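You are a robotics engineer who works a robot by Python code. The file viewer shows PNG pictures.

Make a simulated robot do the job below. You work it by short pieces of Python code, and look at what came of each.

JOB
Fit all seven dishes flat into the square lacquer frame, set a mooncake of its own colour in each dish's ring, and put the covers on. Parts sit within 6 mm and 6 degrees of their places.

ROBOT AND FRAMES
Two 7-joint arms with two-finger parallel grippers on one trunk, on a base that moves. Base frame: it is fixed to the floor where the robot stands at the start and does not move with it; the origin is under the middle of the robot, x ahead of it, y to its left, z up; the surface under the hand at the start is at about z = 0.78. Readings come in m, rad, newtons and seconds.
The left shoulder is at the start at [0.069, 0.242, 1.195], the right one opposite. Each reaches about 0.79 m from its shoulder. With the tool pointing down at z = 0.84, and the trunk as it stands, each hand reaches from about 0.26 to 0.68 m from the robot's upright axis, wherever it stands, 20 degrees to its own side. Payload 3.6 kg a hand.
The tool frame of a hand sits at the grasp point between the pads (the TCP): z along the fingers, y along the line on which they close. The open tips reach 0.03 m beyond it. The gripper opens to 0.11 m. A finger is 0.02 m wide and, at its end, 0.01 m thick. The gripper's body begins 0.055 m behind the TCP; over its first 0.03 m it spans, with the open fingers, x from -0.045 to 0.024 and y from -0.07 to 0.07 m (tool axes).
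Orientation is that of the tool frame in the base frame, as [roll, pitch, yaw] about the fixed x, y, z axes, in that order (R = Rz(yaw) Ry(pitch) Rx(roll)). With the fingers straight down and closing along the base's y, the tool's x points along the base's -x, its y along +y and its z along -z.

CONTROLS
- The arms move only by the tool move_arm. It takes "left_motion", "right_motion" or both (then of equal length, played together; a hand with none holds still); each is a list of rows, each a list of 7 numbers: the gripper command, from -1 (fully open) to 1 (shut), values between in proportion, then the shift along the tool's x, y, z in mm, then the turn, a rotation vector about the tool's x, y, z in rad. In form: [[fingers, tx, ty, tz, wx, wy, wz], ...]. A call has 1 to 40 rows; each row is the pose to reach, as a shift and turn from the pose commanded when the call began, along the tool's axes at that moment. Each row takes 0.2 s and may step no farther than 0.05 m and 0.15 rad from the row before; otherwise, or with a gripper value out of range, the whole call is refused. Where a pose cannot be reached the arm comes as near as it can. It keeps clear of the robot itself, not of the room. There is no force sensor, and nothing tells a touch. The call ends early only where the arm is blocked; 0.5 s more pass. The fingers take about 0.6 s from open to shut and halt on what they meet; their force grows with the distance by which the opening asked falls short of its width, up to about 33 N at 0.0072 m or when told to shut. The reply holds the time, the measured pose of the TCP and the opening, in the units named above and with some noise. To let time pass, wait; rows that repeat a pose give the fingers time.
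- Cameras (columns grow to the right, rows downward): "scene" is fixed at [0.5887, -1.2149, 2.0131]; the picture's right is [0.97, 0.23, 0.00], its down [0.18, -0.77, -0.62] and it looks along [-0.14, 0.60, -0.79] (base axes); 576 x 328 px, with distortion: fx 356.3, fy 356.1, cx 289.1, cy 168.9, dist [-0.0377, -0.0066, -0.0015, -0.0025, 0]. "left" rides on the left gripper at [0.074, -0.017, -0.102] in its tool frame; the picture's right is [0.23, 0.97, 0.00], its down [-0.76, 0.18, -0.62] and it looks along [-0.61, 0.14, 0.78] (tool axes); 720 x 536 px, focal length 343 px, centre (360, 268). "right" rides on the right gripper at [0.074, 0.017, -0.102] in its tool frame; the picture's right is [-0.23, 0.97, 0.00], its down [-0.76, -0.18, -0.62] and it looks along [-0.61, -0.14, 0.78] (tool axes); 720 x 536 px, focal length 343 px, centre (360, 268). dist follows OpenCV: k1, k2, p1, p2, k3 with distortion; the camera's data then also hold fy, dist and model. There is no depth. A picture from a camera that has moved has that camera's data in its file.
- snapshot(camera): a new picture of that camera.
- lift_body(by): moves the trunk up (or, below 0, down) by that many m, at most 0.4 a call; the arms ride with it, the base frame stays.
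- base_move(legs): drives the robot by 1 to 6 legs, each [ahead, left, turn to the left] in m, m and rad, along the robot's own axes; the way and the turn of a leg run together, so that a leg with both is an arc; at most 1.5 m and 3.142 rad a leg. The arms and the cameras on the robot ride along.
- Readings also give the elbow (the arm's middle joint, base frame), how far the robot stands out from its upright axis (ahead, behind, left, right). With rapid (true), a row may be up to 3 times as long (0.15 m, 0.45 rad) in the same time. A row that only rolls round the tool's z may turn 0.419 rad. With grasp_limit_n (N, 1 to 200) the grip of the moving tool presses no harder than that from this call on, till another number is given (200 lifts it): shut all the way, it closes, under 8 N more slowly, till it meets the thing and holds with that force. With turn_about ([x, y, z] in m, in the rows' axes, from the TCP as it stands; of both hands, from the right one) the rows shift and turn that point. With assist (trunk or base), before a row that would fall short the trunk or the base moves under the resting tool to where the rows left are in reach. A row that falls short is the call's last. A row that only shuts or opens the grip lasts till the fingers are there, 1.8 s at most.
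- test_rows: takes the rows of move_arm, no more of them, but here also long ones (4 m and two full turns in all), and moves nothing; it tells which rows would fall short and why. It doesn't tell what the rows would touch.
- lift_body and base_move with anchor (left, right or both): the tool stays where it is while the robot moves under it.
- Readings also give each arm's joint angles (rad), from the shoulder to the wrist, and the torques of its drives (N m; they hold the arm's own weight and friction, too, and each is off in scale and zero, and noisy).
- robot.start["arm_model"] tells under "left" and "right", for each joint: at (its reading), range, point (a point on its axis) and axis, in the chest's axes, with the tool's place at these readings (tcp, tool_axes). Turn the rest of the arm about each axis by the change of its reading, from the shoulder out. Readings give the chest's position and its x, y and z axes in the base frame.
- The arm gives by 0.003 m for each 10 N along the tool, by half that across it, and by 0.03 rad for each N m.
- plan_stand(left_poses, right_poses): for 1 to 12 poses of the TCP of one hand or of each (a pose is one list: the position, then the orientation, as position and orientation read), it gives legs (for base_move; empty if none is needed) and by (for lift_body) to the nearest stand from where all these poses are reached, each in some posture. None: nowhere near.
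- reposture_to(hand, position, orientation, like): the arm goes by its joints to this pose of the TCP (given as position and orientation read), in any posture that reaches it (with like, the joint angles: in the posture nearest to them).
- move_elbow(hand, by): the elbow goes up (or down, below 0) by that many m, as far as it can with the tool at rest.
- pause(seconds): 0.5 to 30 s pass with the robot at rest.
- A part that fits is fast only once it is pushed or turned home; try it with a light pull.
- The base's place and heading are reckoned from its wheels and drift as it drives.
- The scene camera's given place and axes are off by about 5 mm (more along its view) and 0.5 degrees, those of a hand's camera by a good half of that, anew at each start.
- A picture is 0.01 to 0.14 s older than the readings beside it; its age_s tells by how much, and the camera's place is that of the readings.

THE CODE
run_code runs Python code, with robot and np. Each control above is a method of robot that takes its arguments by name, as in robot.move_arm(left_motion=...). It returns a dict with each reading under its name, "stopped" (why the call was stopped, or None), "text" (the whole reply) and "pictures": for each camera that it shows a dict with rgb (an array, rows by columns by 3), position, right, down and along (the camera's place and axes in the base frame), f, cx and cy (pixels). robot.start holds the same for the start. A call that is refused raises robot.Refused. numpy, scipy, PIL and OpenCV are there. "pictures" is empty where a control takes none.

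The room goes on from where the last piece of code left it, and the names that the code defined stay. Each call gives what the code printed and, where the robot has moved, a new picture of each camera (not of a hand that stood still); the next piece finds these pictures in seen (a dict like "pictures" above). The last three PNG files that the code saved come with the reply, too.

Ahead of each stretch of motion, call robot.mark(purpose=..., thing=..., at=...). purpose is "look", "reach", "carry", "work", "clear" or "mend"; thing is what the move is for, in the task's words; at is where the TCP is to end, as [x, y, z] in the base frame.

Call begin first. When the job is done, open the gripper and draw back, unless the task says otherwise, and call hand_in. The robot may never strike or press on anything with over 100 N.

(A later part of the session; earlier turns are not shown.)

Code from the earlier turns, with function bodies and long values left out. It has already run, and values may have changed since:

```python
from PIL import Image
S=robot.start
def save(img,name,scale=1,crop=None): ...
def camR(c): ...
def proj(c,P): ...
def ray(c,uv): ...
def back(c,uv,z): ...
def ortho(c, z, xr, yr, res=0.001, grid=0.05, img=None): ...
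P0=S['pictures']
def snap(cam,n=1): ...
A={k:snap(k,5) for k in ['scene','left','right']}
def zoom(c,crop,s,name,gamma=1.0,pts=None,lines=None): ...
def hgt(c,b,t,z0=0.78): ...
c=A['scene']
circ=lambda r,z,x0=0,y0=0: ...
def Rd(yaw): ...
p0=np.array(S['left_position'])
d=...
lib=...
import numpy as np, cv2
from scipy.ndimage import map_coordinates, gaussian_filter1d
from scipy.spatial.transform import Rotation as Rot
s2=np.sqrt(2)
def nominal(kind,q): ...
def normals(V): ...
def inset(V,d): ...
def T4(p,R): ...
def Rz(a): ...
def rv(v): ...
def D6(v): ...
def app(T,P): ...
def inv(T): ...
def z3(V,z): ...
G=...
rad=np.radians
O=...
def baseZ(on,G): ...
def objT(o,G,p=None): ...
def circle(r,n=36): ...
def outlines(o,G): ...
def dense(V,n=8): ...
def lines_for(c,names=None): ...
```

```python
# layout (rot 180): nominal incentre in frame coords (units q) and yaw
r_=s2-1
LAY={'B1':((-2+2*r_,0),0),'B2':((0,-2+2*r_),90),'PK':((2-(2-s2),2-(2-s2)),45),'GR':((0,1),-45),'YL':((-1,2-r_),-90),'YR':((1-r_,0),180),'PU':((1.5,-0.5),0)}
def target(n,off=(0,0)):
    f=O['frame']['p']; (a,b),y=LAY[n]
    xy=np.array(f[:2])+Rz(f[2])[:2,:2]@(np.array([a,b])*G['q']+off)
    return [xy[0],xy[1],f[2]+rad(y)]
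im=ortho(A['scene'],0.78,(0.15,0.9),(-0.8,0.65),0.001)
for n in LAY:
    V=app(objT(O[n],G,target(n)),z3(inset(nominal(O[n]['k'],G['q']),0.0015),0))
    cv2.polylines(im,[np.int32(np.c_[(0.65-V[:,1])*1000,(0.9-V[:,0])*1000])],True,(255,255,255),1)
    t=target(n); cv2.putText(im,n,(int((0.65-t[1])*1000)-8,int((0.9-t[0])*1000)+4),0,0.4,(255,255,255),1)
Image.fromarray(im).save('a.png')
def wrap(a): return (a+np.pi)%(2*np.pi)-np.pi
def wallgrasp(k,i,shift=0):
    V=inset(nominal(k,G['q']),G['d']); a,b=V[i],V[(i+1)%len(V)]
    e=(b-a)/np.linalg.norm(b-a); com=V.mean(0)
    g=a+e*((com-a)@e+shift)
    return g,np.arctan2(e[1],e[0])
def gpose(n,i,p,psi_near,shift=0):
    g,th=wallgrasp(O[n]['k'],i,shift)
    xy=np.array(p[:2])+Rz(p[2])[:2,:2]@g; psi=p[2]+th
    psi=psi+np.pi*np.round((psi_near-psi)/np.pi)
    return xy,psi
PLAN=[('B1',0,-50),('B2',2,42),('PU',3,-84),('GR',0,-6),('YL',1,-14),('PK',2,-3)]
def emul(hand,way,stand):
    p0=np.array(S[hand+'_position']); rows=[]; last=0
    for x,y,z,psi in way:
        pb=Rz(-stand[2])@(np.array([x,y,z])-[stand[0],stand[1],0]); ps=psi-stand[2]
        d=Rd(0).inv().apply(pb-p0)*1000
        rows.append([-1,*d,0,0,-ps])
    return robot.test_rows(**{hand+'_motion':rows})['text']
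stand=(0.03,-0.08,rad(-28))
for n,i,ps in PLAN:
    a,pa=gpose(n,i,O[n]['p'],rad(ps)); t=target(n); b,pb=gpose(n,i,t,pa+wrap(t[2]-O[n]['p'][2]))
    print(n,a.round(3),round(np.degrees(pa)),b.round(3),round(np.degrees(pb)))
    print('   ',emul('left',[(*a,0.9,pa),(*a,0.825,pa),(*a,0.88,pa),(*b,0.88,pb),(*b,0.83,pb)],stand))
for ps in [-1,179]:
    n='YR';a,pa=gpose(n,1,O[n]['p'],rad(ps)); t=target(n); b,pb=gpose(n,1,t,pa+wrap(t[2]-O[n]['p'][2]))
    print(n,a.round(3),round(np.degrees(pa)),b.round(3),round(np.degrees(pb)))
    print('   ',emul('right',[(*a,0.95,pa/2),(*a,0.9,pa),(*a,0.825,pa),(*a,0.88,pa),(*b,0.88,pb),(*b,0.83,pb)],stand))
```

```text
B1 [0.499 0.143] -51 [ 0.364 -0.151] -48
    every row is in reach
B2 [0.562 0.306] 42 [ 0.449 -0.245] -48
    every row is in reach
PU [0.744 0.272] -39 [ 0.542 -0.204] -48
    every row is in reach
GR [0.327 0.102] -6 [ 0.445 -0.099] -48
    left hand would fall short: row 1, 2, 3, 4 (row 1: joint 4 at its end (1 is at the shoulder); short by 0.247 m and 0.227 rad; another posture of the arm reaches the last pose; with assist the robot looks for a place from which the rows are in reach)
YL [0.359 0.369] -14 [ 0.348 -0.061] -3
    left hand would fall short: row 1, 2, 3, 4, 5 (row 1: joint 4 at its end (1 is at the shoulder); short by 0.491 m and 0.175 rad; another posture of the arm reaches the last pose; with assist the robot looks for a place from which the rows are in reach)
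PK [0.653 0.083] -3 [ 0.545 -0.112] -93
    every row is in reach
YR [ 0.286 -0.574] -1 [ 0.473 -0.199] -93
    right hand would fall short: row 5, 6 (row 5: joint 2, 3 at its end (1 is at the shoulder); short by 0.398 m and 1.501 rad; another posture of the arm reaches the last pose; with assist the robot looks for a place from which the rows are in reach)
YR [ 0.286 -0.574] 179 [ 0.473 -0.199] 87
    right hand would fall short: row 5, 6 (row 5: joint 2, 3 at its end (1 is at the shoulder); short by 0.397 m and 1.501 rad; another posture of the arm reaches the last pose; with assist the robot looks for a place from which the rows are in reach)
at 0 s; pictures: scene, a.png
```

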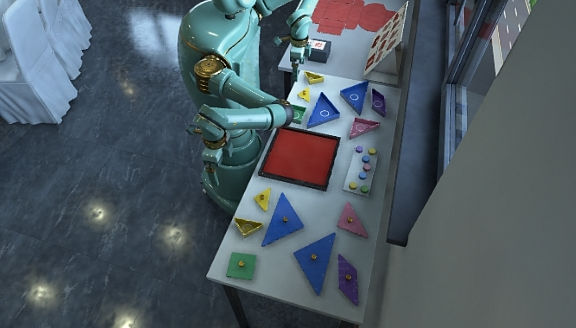

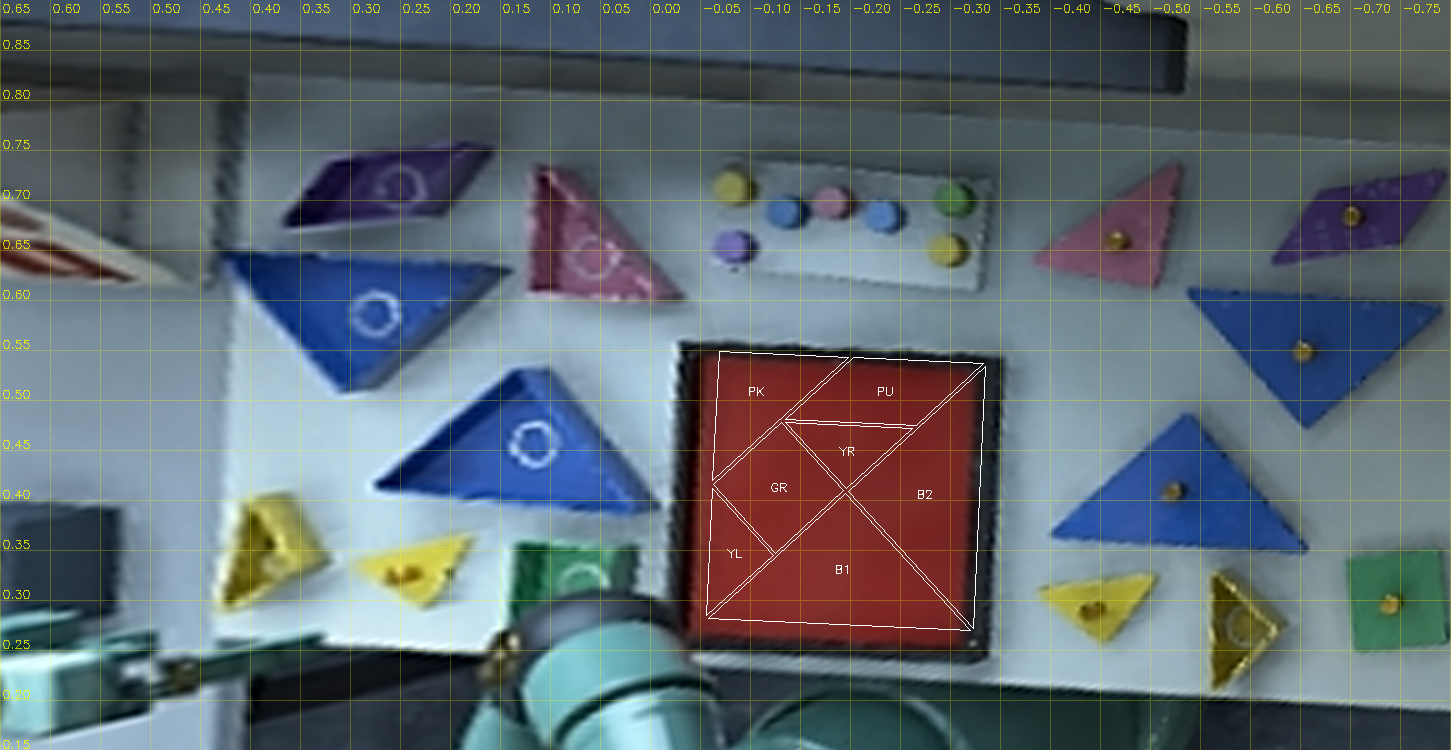

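```python
vis=r'''
PAR={}; PRI={}
def addp(n,v,s):
    PAR[n]=np.array(v,float).reshape(-1); PRI[n]=(PAR[n].copy(),np.ones(len(PAR[n]))*s)
def Gof(P): return {k[2:]:P[k][0] for k in P if k.startswith('G.')}
class GG:
    def __init__(s,P): s.P=P; s.used=set()
    def __getitem__(s,k): s.used.add('G.'+k); return s.P['G.'+k][0]
    def get(s,k,d=None): return s[k]
def camT(c): return T4(np.array(c['position']),camR(c).T)
def standT(P,k):
    v=P['st%d'%k]; return T4([v[0],v[1],v[3]],Rz(v[2])@rv([v[4],v[5],0]))
def viewT(v,P):
    if v['cam']=='scene': return v['T']@D6(P['he.scene'])
    return standT(P,v['st'])@v['T']@D6(P['he.'+v['cam']])@D6(P['vn.'+v['id']])
def viewcam(v,P=None):
    T=viewT(v,P or PAR); c=dict(v['c']); c['position']=T[:3,3]; c['right'],c['down'],c['along']=T[:3,:3].T; return c
def projT(c,T,X):
    q=(X-T[:3,3])@T[:3,:3]; z=np.maximum(q[...,2],1e-3)
    x=q[...,0]/z; y=q[...,1]/z
    if 'dist' in c:
        k1,k2,p1,p2,k3=c['dist']; r2=x*x+y*y; f=1+k1*r2+k2*r2**2
        x,y=x*f+2*p1*x*y+p2*(r2+2*x*x), y*f+p1*(r2+2*y*y)+2*p2*x*y
    return np.stack([c['f']*x+c['cx'],c.get('fy',c['f'])*y+c['cy']],-1)
NOM={'left':(np.array([0.074,-0.017,-0.102]),),'right':(np.array([0.074,0.017,-0.102]),)}
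def toolT(v,P):  # true tool pose of the view's hand, world
    return viewT(v,P)@inv(D6(P['he.'+v['cam']]))@inv(CIT[v['cam']])
def instT(n,P,g,v=None):
    o=INST[n]; p=P['o.'+n]
    if o['on']=='hand': return toolT(v,P)@o['T0']@D6(p)
    return T4([p[0],p[1],baseZ(o['on'],g)],Rz(p[2]))
def feat(o,f,g):
    # polygon (or radius), z
    k=o['k']
    if f=='rim': return inset(nominal(k,g['q']),g['d']),g['H']
    if f=='ring': return g['rr'],g['hf']
    if f=='covT': return inset(nominal(k,g['q']),g['cd']),g['ch']
    if f=='covB': return inset(nominal(k,g['q']),g['cd']),g['ch']-g['ct']
    if f=='knobT': return g['kr'],g['ch']+g['kh']
    if f=='knobB': return g['kr'],g['ch']
    if f=='cakeT': return g['mr'],g['mh']
    if f=='cakeB': return g['mr'],0
    if f=='fiT': return nominal('F',g['Fi']),g['Fh']
    if f=='fiB': return nominal('F',g['Fi']),g['Ff']
    if f=='foT': return nominal('F',g['Fi']+g['Fw']),g['Fh']
    if f=='foB': return nominal('F',g['Fi']+g['Fw']),0
FEATS={'dish':['rim','ring'],'cover':['covT','covB','knobT','knobB'],'frame':['fiT','fiB','foT','foB'],'cake':['cakeT','cakeB']}
def fpts(o,f,g,e,u):
    V,z=feat(o,f,g)
    if np.ndim(V)==0:
        n=np.c_[np.cos(u),np.sin(u)]; return z3(n*V,z),z3(n,0)
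    a=V[e];b=V[(e+1)%len(V)]
    return z3(a+(b-a)*u[:,None],z),z3(normals(V)[e],0)
def fingerpts(w,sg):
    pts=[]
    for z,th,hw in [(0.031,0.011,0.011),(0.0,0.015,0.011),(-0.012,0.022,0.013),(-0.06,0.028,0.016)]:
        for x in (-hw,hw):
            for y in (w/2-0.001,w/2+th): pts.append([x,sg*y,z])
    return np.array(pts)
def handmask(v):
    c=v['c']; m=np.zeros(c['rgb'].shape[:2],np.uint8)
    if v['cam']!='scene':
        T=CIT[v['cam']]@D6(PAR['he.'+v['cam']])
        for sg in (-1,1):
            cv2.fillConvexPoly(m,cv2.convexHull(np.int32(projT(c,T,fingerpts(v['w'],sg)))),1)
        ln={'left':[(0,258),(720,382)],'right':[(0,382),(720,275)]}[v['cam']]
        cv2.fillConvexPoly(m,np.int32(ln+[(720,536),(0,536)]),1)
        m=cv2.dilate(m,np.ones((7,7),np.uint8))
    for poly in v.get('mask',[]): cv2.fillPoly(m,[np.int32(poly)],1)
    m[:3]=1;m[-3:]=1;m[:,:3]=1;m[:,-3:]=1
    return m
def occluded(X,C,v,skip,f,P,g):
    occ=np.zeros(len(X),bool)
    for n in v['inst']:
        o=INST[n]; Ti=inv(instT(n,P,g,v)); x=app(Ti,X); c=app(Ti,C); D=c-x
        def walls(V,z0,z1):
            r=np.zeros(len(x),bool); N=normals(V)
            for i in range(len(V)):
                a=V[i];b=V[(i+1)%len(V)];den=D[:,:2]@N[i]; den=np.where(np.abs(den)<1e-9,1e-9,den)
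                t=((a-x[:,:2])@N[i])/den; Y=x+D*t[:,None]; s=((Y[:,:2]-a)@(b-a))/((b-a)@(b-a))
                r|=(t>1e-4)&(t<1)&(s>=0)&(s<=1)&(Y[:,2]>z0)&(Y[:,2]<z1)
            return r
        def plate(V,z):
            t=(z-x[:,2])/D[:,2]; Y=x+D*t[:,None]; N=normals(V)
            return (t>1e-4)&(t<1)&(((Y[:,None,:2]-V[None])*N[None]).sum(2)<0).all(1)
        if o['c']=='dish':
            V=nominal(o['k'],g['q'])
            if n==skip:
                if f=='ring': occ|=walls(inset(V,g['d']+0.003),0,g['H']+0.001)
            else: occ|=walls(inset(V,g['d']-0.003),0,g['H']+0.001)|walls(inset(V,g['d']+0.003),0,g['H']+0.001)|plate(inset(V,0),0.001)
        elif o['c']=='cover':
            if n!=skip: occ|=plate(inset(nominal(o['k'],g['q']),g['cd']-0.001),g['ch'])
            if n!=skip or f.startswith('cov'): occ|=walls(circle(g['kr']+0.002,10),g['ch'],g['ch']+g['kh']+0.001)
        elif o['c']=='cake' and n!=skip: occ|=walls(circle(g['mr']+0.001,10),0,g['mh']+0.001)
    return occ
def measure(v,win=4.0,names=None,P=None,feats=None):
    P=P or PAR; g=Gof(P); T=viewT(v,P); c=v['c']; C=T[:3,3]; m=handmask(v); out=[]
    img=v.setdefault('f',np.sqrt(c['rgb'].astype(np.float32)/255.)*255)
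    for n in v['inst']:
        if names and n not in names: continue
        o=INST[n]; To=instT(n,P,g,v)
        for f in FEATS[o['c']]:
            if feats and f not in feats: continue
            if f in v.get('skipf',[]): continue
            if v['cam']=='scene' and f[:4] in('knob',): continue
            V,z=feat(o,f,g)
            if np.ndim(V)==0:
                u=np.linspace(0,2*np.pi,24 if f[:4]!='knob' else 12,endpoint=False); e=np.zeros(len(u),int)
            else:
                e=[];u=[]
                for i in range(len(V)):
                    l=np.linalg.norm(V[(i+1)%len(V)]-V[i]); k=max(3,int((l-0.024)/0.005))
                    e+=[i]*k; u+=list(np.linspace(0.012/l,1-0.012/l,k))
                e=np.array(e);u=np.array(u)
            X,N=fpts(o,f,g,e,u); X=app(To,X); N=N@To[:3,:3].T
            Dv=C-X; Dv/=np.linalg.norm(Dv,axis=1)[:,None]; face=(Dv*N).sum(1)
            ok=((X-C)@T[:3,2]>0.03)
            if f in('covT','knobT','cakeT','foT','fiT'): ok&=face<0 if f!='fiT' else face>0
            if f in('covB','knobB','cakeB','foB'): ok&=face>0
            if f=='fiB': ok&=face<0
            uv=projT(c,T,X); ui=np.round(uv).astype(int)
            ok&=(ui[:,0]>=0)&(ui[:,0]<m.shape[1])&(ui[:,1]>=0)&(ui[:,1]<m.shape[0])
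            if not ok.any(): continue
            ok[ok]&=m[ui[ok,1],ui[ok,0]]==0
            if not ok.any(): continue
            ok[ok]&=~occluded(X[ok],C,v,n,f,P,g)
            if ok.sum()<2: continue
            e,u,X,N,uv=e[ok],u[ok],X[ok],N[ok],uv[ok]
            Tg=np.cross(To[:3,2],N); tg=projT(c,T,X+Tg*1e-4)-uv; tg/=np.linalg.norm(tg,axis=1)[:,None]
            nn=np.c_[tg[:,1],-tg[:,0]]; sc=((projT(c,T,X+N*1e-4)-uv)*nn).sum(1)/1e-4
            nn*=np.sign(sc)[:,None]; sc=np.abs(sc)  # px per m
            hw=sc*{'rim':g['t']/2,'ring':0.0014}.get(f,0)
            ext=win+2*hw.max()+4; s=np.arange(-ext,ext+.01,0.25)
            al=np.linspace(-1,1,5)*(1.0 if np.ndim(V)==0 else 2.0)
            Q=uv[:,None,None]+nn[:,None,None]*s[None,:,None,None]+tg[:,None,None]*al[None,None,:,None]
            pr=np.stack([map_coordinates(img[...,k],[Q[...,1],Q[...,0]],order=1,mode='nearest').mean(2) for k in range(3)],-1)
            if f=='ring': sig=gaussian_filter1d(pr.min(2),2,axis=1)
            else:
                d=gaussian_filter1d(pr,2.5,axis=1,order=1)*4; lum=d.mean(2); ch=d-lum[...,None]
                wl=0.5 if f=='rim' or f[:2]=='fo' else 0.2
                sig=np.sqrt(wl*lum**2+(ch**2).sum(2)); br=gaussian_filter1d(pr.max(2),2,axis=1)
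            ss=np.arange(-win,win+.01,0.25); obs=[];keep=[]
            for i in range(len(X)):
                I=lambda y,a:np.interp(ss+a,s,y[i])
                if f=='ring':
                    h=max(hw[i],0.6); k=(I(sig,-h/2)+I(sig,0)+I(sig,h/2))/3-(I(sig,-1.5*h-1)+I(sig,1.5*h+1))/2; th=6
                elif f=='rim':
                    h=hw[i]
                    if h<1.6: k=I(br,0)-(I(br,-h-1.2)+I(br,h+1.2))/2+0.5*(I(sig,-max(h,1))+I(sig,max(h,1))); th=4
                    else: k=np.sqrt(I(sig,-h)*I(sig,h))+0.15*(I(sig,-h)+I(sig,h))+0.1*(I(br,0)-(I(br,-h-1.5)+I(br,h+1.5))/2); th=3
                else: k=I(sig,0); th=3
                j=np.argmax(k*np.exp(-0.5*(ss/win)**2))
                while 0<j<len(ss)-1 and max(k[j-1],k[j+1])>k[j]: j+=1 if k[j+1]>k[j-1] else -1
                if 0<j<len(ss)-1 and k[j]>th:
                    dd=0.5*(k[j-1]-k[j+1])/(k[j-1]-2*k[j]+k[j+1]-1e-9); obs.append(uv[i]+nn[i]*(ss[j]+0.25*dd)); keep.append(i)
            if len(keep)>=2:
                sg=np.maximum(0.6,sc[keep]*0.0004)*{'rim':1,'ring':0.7}.get(f,1.5)*(1.5 if v['cam']=='scene' else 1)
                out.append(dict(v=v,n=n,f=f,e=e[keep],u=u[keep],obs=np.array(obs),nn=nn[keep],sg=sg,sc=sc[keep]))
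    return out
class Track(dict):
    def __init__(s,P): s.P=P; s.used=set()
    def __getitem__(s,k): s.used.add(k); return s.P[k]
def gres(gp,P):
    g=GG(P); X,_=fpts(INST[gp['n']],gp['f'],g,gp['e'],gp['u'])
    uv=projT(gp['v']['c'],viewT(gp['v'],P),app(instT(gp['n'],P,g,gp['v']),X))
    return ((uv-gp['obs'])*gp['nn']).sum(1)/gp['sg']
COV={}
def solve(groups,free=None,it=3,cs=1.0):
    for gp in groups:
        t=Track(PAR); gres(gp,t); gp['use']=[k for k in t.used if free is None or free(k)]
    names=sorted({k for gp in groups for k in gp['use']}); ix={};n=0
    for k in names: ix[k]=np.arange(n,n+len(PAR[k])); n+=len(PAR[k])
    for _ in range(it):
        Hs=np.zeros((n,n)); b=np.zeros(n)
        for k in names:
            m,s=PRI[k]; Hs[ix[k],ix[k]]+=1/s**2; b[ix[k]]+=(PAR[k]-m)/s**2
        for gp in groups:
            if not gp['use']: continue
            r=gres(gp,PAR); J=[]
            for k in gp['use']:
                for j in range(len(PAR[k])):
                    PAR[k][j]+=1e-6; J.append((gres(gp,PAR)-r)/1e-6); PAR[k][j]-=1e-6
            J=np.array(J).T; w=1/(1+(r/cs)**2); I=np.concatenate([ix[k] for k in gp['use']])
            Hs[np.ix_(I,I)]+=J.T@(J*w[:,None]); b[I]+=J.T@(w*r)
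        dx=-np.linalg.solve(Hs,b)
        for k in names: PAR[k]+=dx[ix[k]]
    Cv=np.sqrt(np.diag(np.linalg.inv(Hs)))
    for k in names: COV[k]=Cv[ix[k]]
def fit(views,wins=(6,3,2.5),free=None,old=(),names=None):
    for w in wins:
        for v in views: v['gr']=measure(v,w*(0.6 if v['cam']=='scene' else 1),names)
        solve([g for v in list(views)+list(old) for g in v['gr']],free,it=3,cs=max(1,w/3))
def report(v):
    print(v['id'],' '.join('%s.%s:%d(%.1f)'%(g['n'],g['f'],len(g['u']),np.median(np.abs(gres(g,PAR)*g['sg']))) for g in v['gr']))
def show(v,name,crop=None,s=2,gamma=0.8,pts=True,extra=[],only=None):
    c=viewcam(v); g=Gof(PAR); ls=[]
    for n in v['inst']:
        if only and n not in only: continue
        T=instT(n,PAR,g,v)
        for k,V in outlines(INST[n],g).items():
            uv=proj(c,app(T,dense(V)))
            if (np.abs(uv)<5000).all(): ls.append(uv)
    ls+=[proj(c,e) for e in extra]
    p=np.concatenate([x['obs'] for x in v['gr']]) if pts and v.get('gr') else None
    zoom(c,crop or (0,0,720,400),s,name,gamma,pts=p,lines=ls)
def pshow(pref):
    for k in PAR:
        if k.startswith(pref):
            if k[:2]=='G.': print(k[2:],'%.2f(%.2f)'%(PAR[k][0]*1000,COV.get(k,[0])[0]*1000),end='; ')
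            else: print(k,(PAR[k]*1000).round(1),'+-',(COV.get(k,np.zeros(1))*1000).round(1))
    print()
VIEWS={}
def addview(c,cam,id,w=0.11,**kw):
    v=dict(cam=cam,c=c,id=id,T=camT(c),st=ST,w=w,inst=list(CUR.values()),**kw)
    if cam!='scene': addp('vn.'+id,np.zeros(6),np.array([3e-4]*3+[7e-4]*3))
    VIEWS[id]=v; return v
'''
exec(vis)
G.update(ct=0.003,plug=0.004)
sig=dict(q=0.002,d=0.001,t=1e-5,H=0.003,hf=0.001,rr=0.001,zt=0.005,Fi=0.003,Fw=0.002,Fh=0.003,Ff=0.002,cd=0.002,ch=0.002,kr=0.001,kh=0.003,mr=0.001,mh=0.003,tray=0.002,ct=0.001,plug=0.002)
for k in G: addp('G.'+k,G[k],sig[k])
addp('st0',np.zeros(6),1e-7); ST=0
addp('he.scene',np.zeros(6),np.array([.005,.005,.01,.009,.009,.009]))
for h in ['left','right']: addp('he.'+h,np.zeros(6),np.array([.003,.003,.004,.005,.005,.005]))
def poseT(r,h): return T4(r[h+'_position'],Rot.from_euler('xyz',r[h+'_orientation']).as_matrix())
CIT={h:inv(poseT(S,h))@camT(P0[h]) for h in ['left','right']}
print(CIT)
O['cPU']['p']=[0.69,-0.71,rad(10)]
for n,uv in {'mPU':(359,148.5),'mYa':(371.7,150.3),'mBa':(365.2,158.3),'mPK':(366.3,166.4),'mBb':(362.3,175),'mYb':(352.6,185),'mGR':(364,188.5)}.items():
    p=back(A['scene'],uv,0.795)[0]; O[n]=dict(k='C',c='cake',p=[p[0]+0.003,p[1]-0.006,0],on='tray')
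INST={};CUR={}
for n,o in O.items():
    INST[n]=o; CUR[n]=n; addp('o.'+n,o['p'],np.array([.02,.02,.1 if o['c']!='cake' else 1e-6]))
vl=addview(A['left'],'left','L0'); vr=addview(A['right'],'right','R0')
vs=addview(A['scene'],'scene','S0',mask=[[(200,100),(292,100),(296,115),(290,128),(200,135)]])
fit([vl,vr],wins=(5,4,3),free=lambda k:k[:2] in('o.','he'))
fit([vs],wins=(6,5,4),free=lambda k:k=='he.scene' or k in['o.cPU','o.cPK'] or k[:3]=='o.m')
fit([vl,vr,vs],wins=(3,2.5,2.5))
for v in (vl,vr,vs): report(v)
pshow('G.');pshow('he');pshow('o.')
show(vl,'a.png');show(vr,'b.png');show(vs,'c.png',(200,60,410,320),5)
```

```text
{'left': array([[ 0.22729891, -0.76255387, -0.6056788 ,  0.07460862],
       [ 0.97382355,  0.17689978,  0.14273807, -0.01751604],
       [-0.00170102, -0.62226848,  0.78280204, -0.1017643 ],
       [ 0.        ,  0.        ,  0.        ,  1.        ]]), 'right': array([[-0.23056942, -0.76116991, -0.60618324,  0.0749892 ],
       [ 0.97305514, -0.17959464, -0.14460104,  0.01830501],
       [ 0.0011987 , -0.62319029,  0.78206932, -0.10218917],
       [ 0.        ,  0.        ,  0.        ,  1.        ]])}
L0 frame.fiT:50(0.2) frame.fiB:57(0.2) frame.foT:51(0.1) frame.foB:54(0.2) B1.rim:108(0.1) B1.ring:24(0.1) B2.rim:44(0.2) PK.rim:60(0.1) PK.ring:19(0.1) GR.rim:52(0.2) GR.ring:24(0.1) PU.rim:21(0.1) PU.ring:12(0.1) YL.rim:44(0.1) YL.ring:9(0.2) cYL.covT:33(0.1) cYL.covB:13(0.1) cYL.knobT:6(0.2) cYL.knobB:6(0.3) cPK.covB:13(0.1) cPK.knobT:2(0.7) cPK.knobB:6(1.0) mPU.cakeT:12(0.1) mPU.cakeB:12(0.1) mYa.cakeB:12(0.2) mBa.cakeT:13(0.1) mBa.cakeB:11(0.1) mPK.cakeT:2(0.2) mPK.cakeB:6(0.1)
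R0 frame.fiT:25(0.4) frame.fiB:9(0.1) frame.foT:5(0.6) frame.foB:53(0.1) YR.rim:44(0.2) YR.ring:24(0.2) cYR.covT:20(0.3) cYR.covB:26(0.3) cYR.knobT:5(0.7) cYR.knobB:6(0.2) cB1.covT:58(0.3) cB1.covB:43(0.3) cB1.knobT:6(0.5) cB2.covT:46(0.1) cB2.covB:64(0.1) cB2.knobT:6(0.2) cB2.knobB:2(1.9) cGR.covT:26(0.1) cGR.covB:26(0.2) cGR.knobT:6(0.9) cGR.knobB:6(1.8) cPK.covB:2(0.2)
S0 frame.fiT:100(0.4) frame.fiB:96(0.5) frame.foT:94(0.1) frame.foB:110(0.3) B1.rim:109(0.6) B1.ring:24(0.2) B2.rim:105(0.5) B2.ring:24(0.4) PK.rim:66(0.6) PK.ring:19(0.2) GR.rim:26(0.7) GR.ring:10(0.1) PU.rim:66(0.6) PU.ring:21(0.2) YL.rim:44(0.4) YL.ring:4(0.3) YR.rim:44(0.5) YR.ring:12(0.3) cYL.covT:32(0.1) cYL.covB:13(0.2) cYR.covT:13(0.5) cYR.covB:33(0.3) cB1.covT:79(0.0) cB1.covB:32(0.1) cB2.covT:32(0.2) cB2.covB:79(0.1) cGR.covT:26(0.2) cGR.covB:26(0.2) cPK.covT:53(0.2) cPK.covB:21(0.3) cPU.covT:34(0.1) cPU.covB:34(0.1) mPU.cakeT:12(0.2) mPU.cakeB:12(0.1) mYa.cakeT:12(0.2) mYa.cakeB:12(0.2) mBa.cakeT:12(0.1) mBa.cakeB:12(0.1) mPK.cakeT:12(0.3) mPK.cakeB:12(0.2) mBb.cakeT:12(0.1) mBb.cakeB:12(0.1) mYb.cakeT:12(0.3) mYb.cakeB:12(0.2) mGR.cakeT:12(0.1) mGR.cakeB:12(0.1)
q 67.90(0.38); d 2.39(0.16); t 3.00(0.00); H 27.91(0.64); hf 3.53(0.65); rr 20.11(0.11); zt 779.75(2.76); Fi 138.77(0.61); Fw 11.35(0.23); Fh 20.51(0.66); Ff 6.74(0.61); cd 1.56(0.20); ch 5.66(0.82); kr 6.97(0.27); kh 21.46(0.92); mr 15.40(0.36); mh 14.21(1.17); tray 7.17(0.99); ct 2.50(0.64); plug 4.00(2.00); 
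he.scene [ 3.5 -3.9 11.  -4.5  2.9  2.8] +- [3.6 3.1 5.9 1.7 2.3 2.6]
he.left [-0.5  2.5 -1.4 -1.1 -0.2  1.2] +- [2.3 2.1 2.4 1.7 2.3 2.4]
he.right [-2.4 -3.4  0.1 -1.1  0.8 -2.4] +- [2.2 2.1 2.4 2.5 2.6 2.4]

o.frame [ 409.6 -195.6  -52.9] +- [2.1 2.  3. ]
o.B1 [ 466.8  105.7 -101. ] +- [2.5 2.7 3.1]
o.B2 [ 596.3  264.2 3071.6] +- [3.  3.3 5.8]
o.PK [ 650.4   46.7 2291.9] +- [2.8 2.6 5.2]
o.GR [ 324.6   58.5 -111.2] +- [2.3 2.5 5.3]
o.PU [719.4 238.7 112.3] +- [ 3.2  3.3 10.5]
o.YL [  356.4   348.4 -1805.3] +- [2.8 3.6 6.3]
o.YR [  282.3  -600.5 -1558.8] +- [2.1 2.2 5. ]
o.cYL [ 338.4  221.  3367.7] +- [2.6 3.1 6.6]
o.cYR [ 299.5 -452.4 3265.7] +- [2.  2.  7.3]
o.cB1 [ 418.2 -533.2  -66.5] +- [2.1 2.2 3.8]
o.cB2 [ 554.9 -661.6 3073.6] +- [2.5 2.6 4.3]
o.cGR [ 306.7 -747.1   97.8] +- [2.3 2.7 8.6]
o.cPK [  662.7  -478.7 -2548.4] +- [ 2.7  2.4 13.3]
o.cPU [ 687.5 -710.   165.1] +- [ 2.9  3.1 12.7]
o.mPU [ 659.3 -103.6    0. ] +- [2.7 2.4 0. ]
o.mYa [ 717.2 -104.1   -0. ] +- [2.9 2.5 0. ]
o.mBa [ 693.3 -154.8    0. ] +- [2.8 2.3 0. ]
o.mPK [ 701.8 -200.8   -0. ] +- [2.9 2.4 0. ]
o.mBb [ 689.1 -248.9    0. ] +- [3.2 3.  0. ]
o.mYb [ 654.8 -311.7   -0. ] +- [3.  2.9 0. ]
o.mGR [ 703.9 -318.3   -0. ] +- [3.1 2.9 0. ]
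at 0 s; pictures: a.png, b.png, c.png
```

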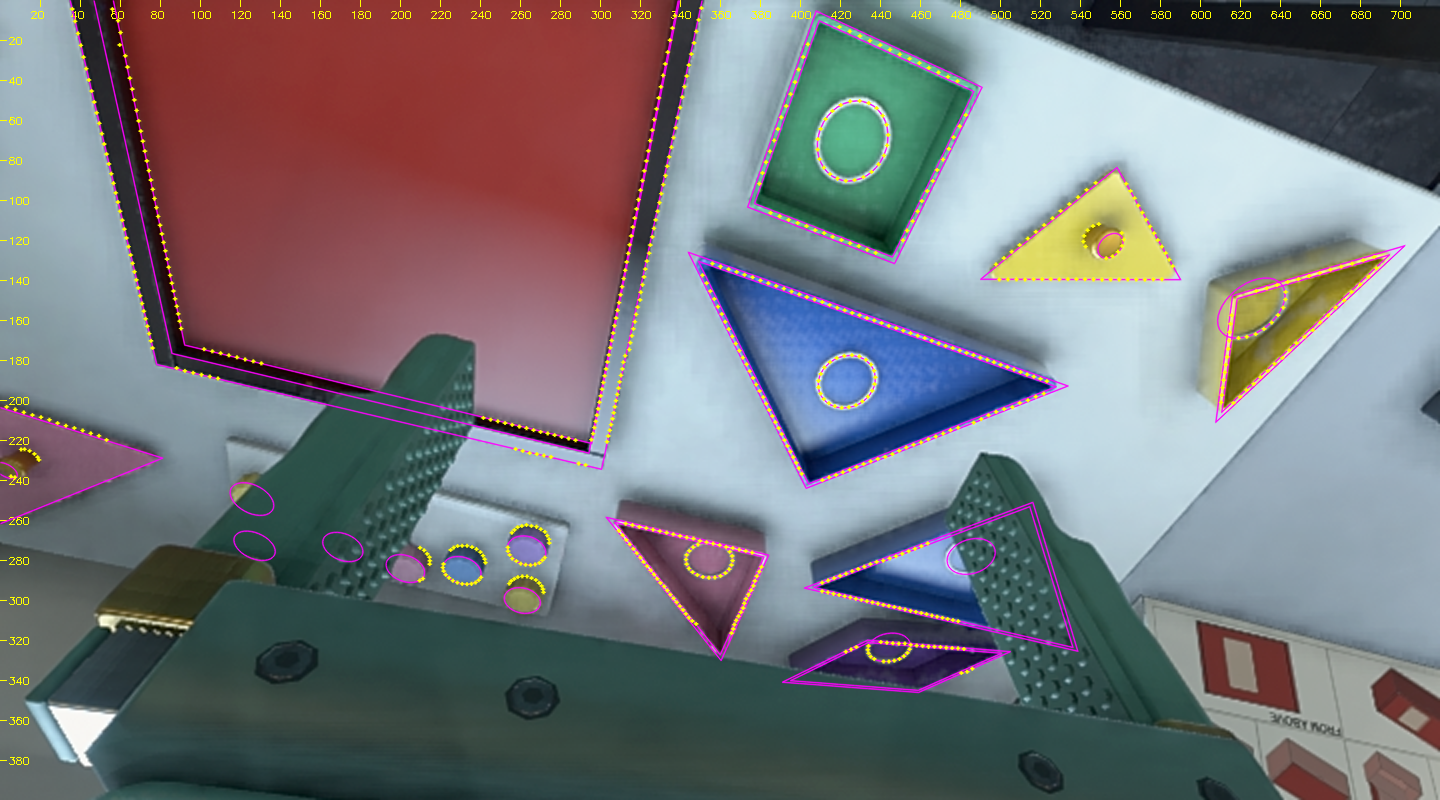

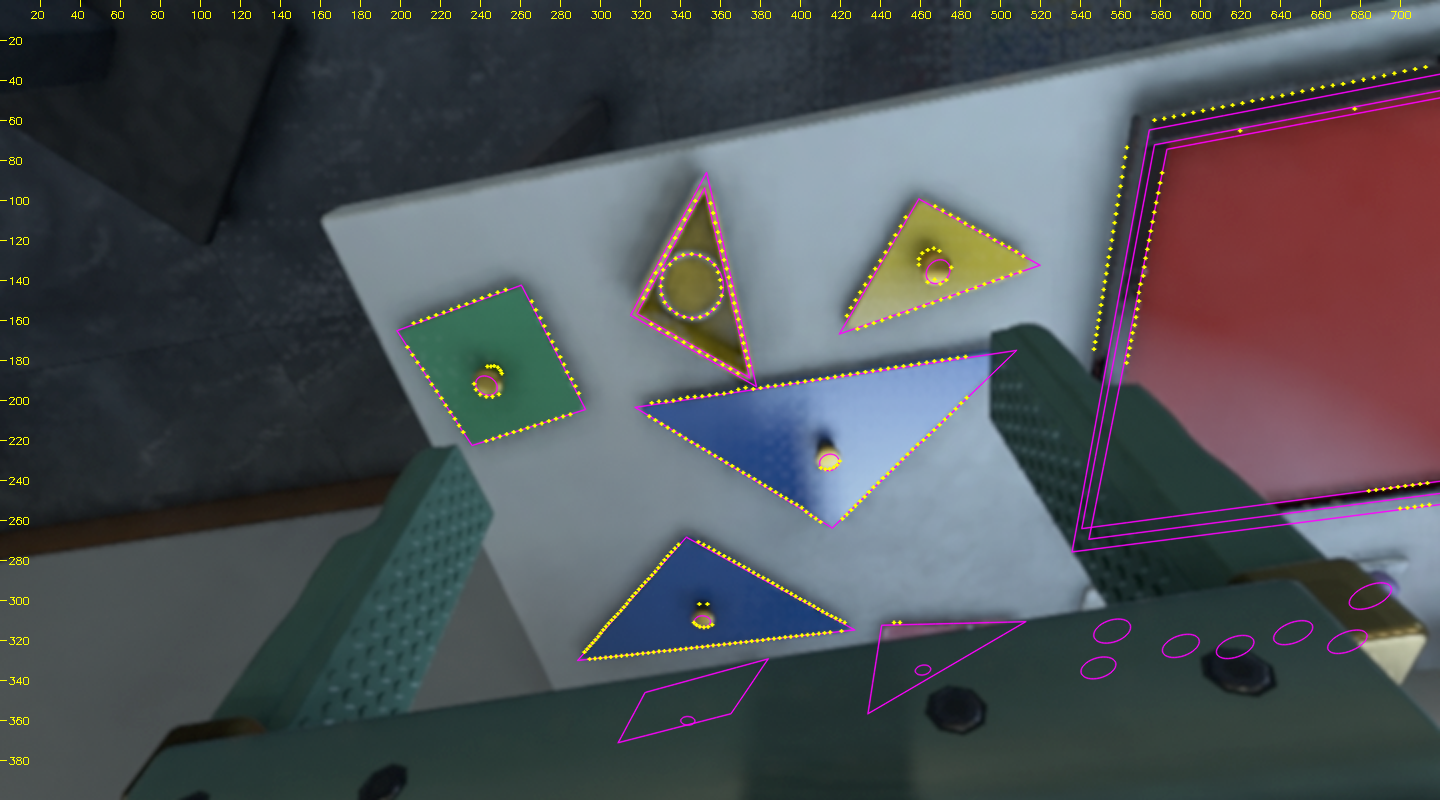

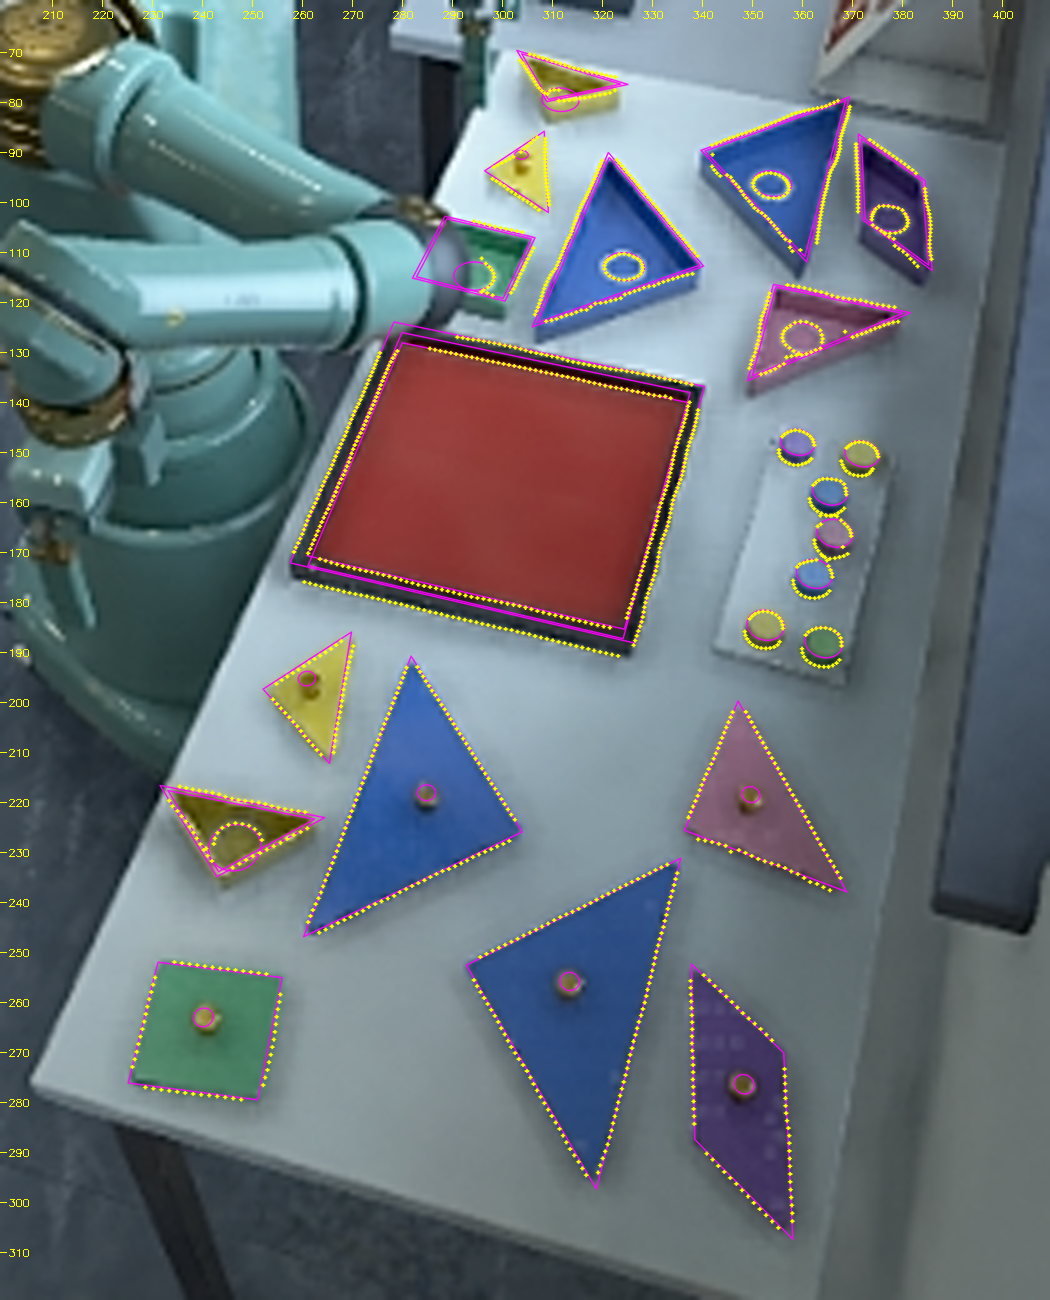

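```python
mot=r'''
def gcmd(w): return float(np.clip(1-2*w/0.11,-1,1))
def path_rows(start,way,v=0.04,wv=0.135,blend=0.03,acc=2.0):
    # points: x,y,z,psi,width
    pts=[np.array(start,float)]+[np.array(w,float) for w in way]
    den=[pts[0]]
    def ln(a,b): return max(np.linalg.norm(b[:3]-a[:3]),abs(b[3]-a[3])*v/wv,1e-6)
    for i in range(1,len(pts)-1):
        a,b,c=pts[i-1:i+2]; ra=min(blend/ln(a,b),0.5); rc=min(blend/ln(b,c),0.5)
        p=b+(a-b)*ra; q=b+(c-b)*rc
        den+=[(1-t)**2*p+2*t*(1-t)*b+t*t*q for t in np.linspace(0,1,9)]
    den.append(pts[-1]); den=np.array(den)
    s=np.r_[0,np.cumsum([ln(den[i],den[i+1]) for i in range(len(den)-1)])]/v
    n=1
    while True:
        k=np.arange(n)+0.5; sp=np.minimum(1,np.minimum(k,n-k)/acc+0.1)
        if sp.sum()>=s[-1]: break
        n+=1
    tt=np.cumsum(sp)/sp.sum()*s[-1]
    return np.stack([np.interp(tt,s,den[:,j]) for j in range(5)],1)
def torows(hand,P):
    c=CMD[hand]; R0=Rd(c[3]).inv(); out=[]
    for p in P:
        d=R0.apply(p[:3]-c[:3])*1000
        out.append([gcmd(p[4]),*map(float,d),0.,0.,float(-(p[3]-c[3]))])
    return out
LOG=[]; LAST={}
def play(test=False,limit=None,**paths):
    n=max(len(p) for p in paths.values()); kw={}
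    for h,p in paths.items():
        p=np.array(p); p=np.r_[p,np.repeat(p[-1:],n-len(p),0)]; paths[h]=p; kw[h+'_motion']=torows(h,p)
    if test: return robot.test_rows(**kw)['text']
    if limit: kw['grasp_limit_n']=limit
    r=robot.move_arm(**kw); LOG.append(r); LAST['r']=r
    for h,p in paths.items():
        CMD[h]=p[-1].copy(); state(r,h)
    if r['stopped']: print('STOPPED',r['stopped']); print(r['text']); raise RuntimeError('stopped')
    return r
def state(r,h):
    T=poseT(r,h); e=Rot.from_matrix(T[:3,:3]@Rd(CMD[h][3]).as_matrix().T).as_rotvec()
    print(h,'t=%.1f'%r['time'],'cmd',CMD[h][:3].round(4),'%.1f'%np.degrees(CMD[h][3]),'err mm',((T[:3,3]-CMD[h][:3])*1000).round(1),'mrad',(e*1000).round(0),'w',r[h+'_width'],'q',np.round(r[h+'_joint angles'],2),'elb',np.round(r[h+'_elbow'],2))
def P_(h,*way,**kw): return path_rows(CMD[h],way,**kw)
def chain(h,*segs):
    cur=CMD[h]; out=[]
    for way,kw in segs:
        p=path_rows(cur,way,**kw); out.append(p); cur=p[-1]
    return np.concatenate(out)
def grip(h,w,limit=None,n=1):
    p=CMD[h].copy(); p[4]=w; return play(limit=limit,**{h:[p]*n})
def pose(n): return PAR['o.'+CUR[n]].copy()
def syncG():
    G.update(Gof(PAR)); O['frame']['p']=pose('frame')
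def toB(xy,z,psi):  # world -> the robot's reckoned frame
    T=inv(standT(PAR,ST)); p=app(T,[xy[0],xy[1],z]); return [p[0],p[1],p[2],psi-PAR['st%d'%ST][2]]
def look(h,id,n=3,**kw):
    c=snap(h,n); r=LAST['r']
    CITS[h].append(inv(poseT(r,h))@camT(c))
    return addview(c,h,id,w=r[h+'_width'],r=r,cmd=CMD[h].copy(),**kw)
'''
exec(mot)
CMD={h:np.array([*S[h+'_position'],0,0.11]) for h in ['left','right']}
CITS={h:[CIT[h].copy()] for h in CIT}
syncG()
a,pa=gpose('B1',0,pose('B1'),rad(-50)); print(a,np.degrees(pa))
p=P_('left',[*a,0.885,pa,0.026])
print(len(p),play(test=True,left=p))
robot.mark(purpose='reach',thing='near blue dish',at=[*map(float,a),0.822])
r=play(left=p)
print(r['text'])
v1=look('left','L1')
print(CITS['left'][-1], r['pictures']['left']['position'], v1['c']['position'])
show(v1,'a.png',(0,0,720,536),2,pts=False)
```

```text
[0.50387841 0.14555387] -50.78594898630105
10 every row is in reach
left t=3.1 cmd [0.5039 0.1456 0.885 ] -50.8 err mm [-0.8  0.4  0.9] mrad [-0.  0.  2.] w 0.0255 q [ 1.47  0.56 -1.6   1.61  1.87 -1.71  0.71] elb [0.34 0.38 1.13]
time: 3.1
left_position: [0.5031, 0.146, 0.8859]
left_orientation: [-3.141, 0.0, 2.257]
left_width: 0.0255
left_joint angles: [1.466, 0.557, -1.6, 1.613, 1.874, -1.707, 0.71]
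left_joint torques: [13.87, 0.07, 6.43, 1.54, 0.1, 0.03, -0.04]
left_elbow: [0.3426, 0.3824, 1.1266]
right_position: [0.2202, -0.5642, 1.1256]
right_orientation: [3.141, -0.001, -3.141]
right_width: 0.1103
right_joint angles: [1.611, 0.283, 1.105, 1.99, 0.161, 2.857, -0.431]
right_joint torques: [10.97, 1.7, -7.23, 0.9, -0.17, 0.01, -0.03]
right_elbow: [0.3641, -0.3521, 1.1774]
left joints allow a turn about the tool's z of: [3.84, -2.618]
trunk travel left (down, up): [-0.311, 0.452]
robot x, y, heading: [-0.0016, 0.0028, 0.0]
stands out: [0.561, 0.27, 0.447, 0.635]
chest position: [0.0504, 0.0001, 1.1964]
chest axes: [[0.9902, 0.0, -0.1398], [0.0, 1.0, 0.0001], [0.1398, -0.0001, 0.9902]]
Traceback (most recent call last):
  File "code11", line 72, in <module>
    print(CITS['left'][-1], r['pictures']['left']['position'], v1['c']['position'])
                            ~~~~~~~~~~~~~^^^^^^^^
KeyError: 'left'
at 3 s; pictures: scene, left
```

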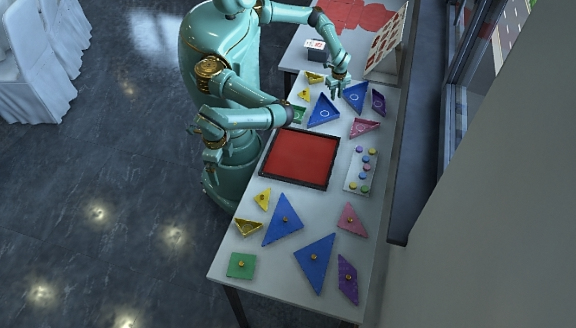

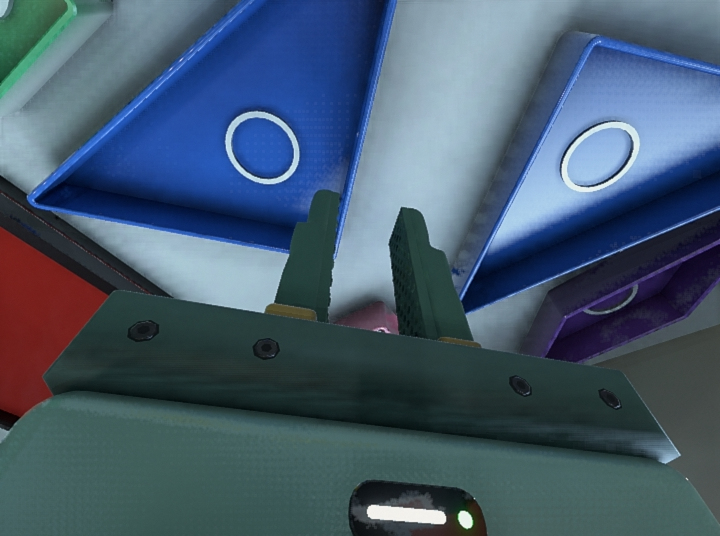

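```python
print(CITS['left'][-1].round(4), seen['left']['position'], v1['c']['position'])
show(v1,'b.png',(0,0,720,400),2,pts=False)
vs['skipf']=['rim']
fit([v1],wins=(12,8,5),free=lambda k:k[:2] in('o.','he','vn') or k=='G.zt',old=[vl,vr])
fit([v1,vl,vr],wins=(4,3))
report(v1);pshow('G.');pshow('he');pshow('vn');pshow('o.B');pshow('o.fr')
show(v1,'a.png',(0,0,720,400),2)
zoom(v1['c'],(250,160,490,360),6,'c.png',0.6)
```

```text
[[ 2.269e-01 -7.607e-01 -6.081e-01  7.390e-02]
 [ 9.739e-01  1.767e-01  1.424e-01 -1.860e-02]
 [-9.000e-04 -6.246e-01  7.810e-01 -1.014e-01]
 [ 0.000e+00  0.000e+00  0.000e+00  1.000e+00]] [0.4419 0.1914 0.9873] [0.4419 0.1914 0.9873]
L1 frame.fiT:7(0.2) frame.foB:17(0.2) B1.rim:75(0.2) B1.ring:24(0.2) B2.rim:60(0.2) B2.ring:24(0.3) GR.rim:9(0.7) PU.rim:36(0.3) PU.ring:9(0.3)
q 67.54(0.27); d 2.58(0.16); t 3.00(0.00); H 28.91(0.31); hf 5.28(0.32); rr 19.93(0.06); zt 781.91(2.37); Fi 137.63(0.30); Fw 11.26(0.21); Fh 22.27(0.37); Ff 8.72(0.43); cd 1.57(0.21); ch 5.07(1.79); kr 6.78(0.27); kh 20.92(0.92); mr 15.60(0.41); mh 13.89(1.26); tray 4.95(1.96); ct 3.25(0.71); plug 4.00(2.00); 
he.scene [ 3.5 -3.9 11.  -4.5  2.9  2.8] +- [3.6 3.1 5.9 1.7 2.3 2.6]
he.left [-0.6 -1.2 -3.4 -2.6 -0.6 -2.4] +- [1.1 1.7 2.  1.3 2.1 2.5]
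he.right [-1.9 -4.1 -2.5  0.   0.5 -1.9] +- [1.6 2.1 2.3 3.  2.7 2.6]

vn.L0 [-0.1 -0.   0.1  0.  -0.2 -0.3] +- [0.3 0.3 0.3 0.7 0.6 0.6]
vn.R0 [-0. -0. -0.  0.  0. -0.] +- [0.3 0.3 0.3 0.7 0.7 0.7]
vn.L1 [ 0.1  0.  -0.1 -0.1  0.1  0.3] +- [0.3 0.3 0.3 0.7 0.6 0.6]

o.B1 [461.5 102.7 -97.5] +- [1.  0.9 3.3]
o.B2 [ 588.6  259.4 3088.4] +- [1.3 1.1 3.8]

o.frame [ 405.8 -196.1  -50.1] +- [0.9 0.8 3.2]
at 3 s; pictures: b.png, a.png, c.png
```

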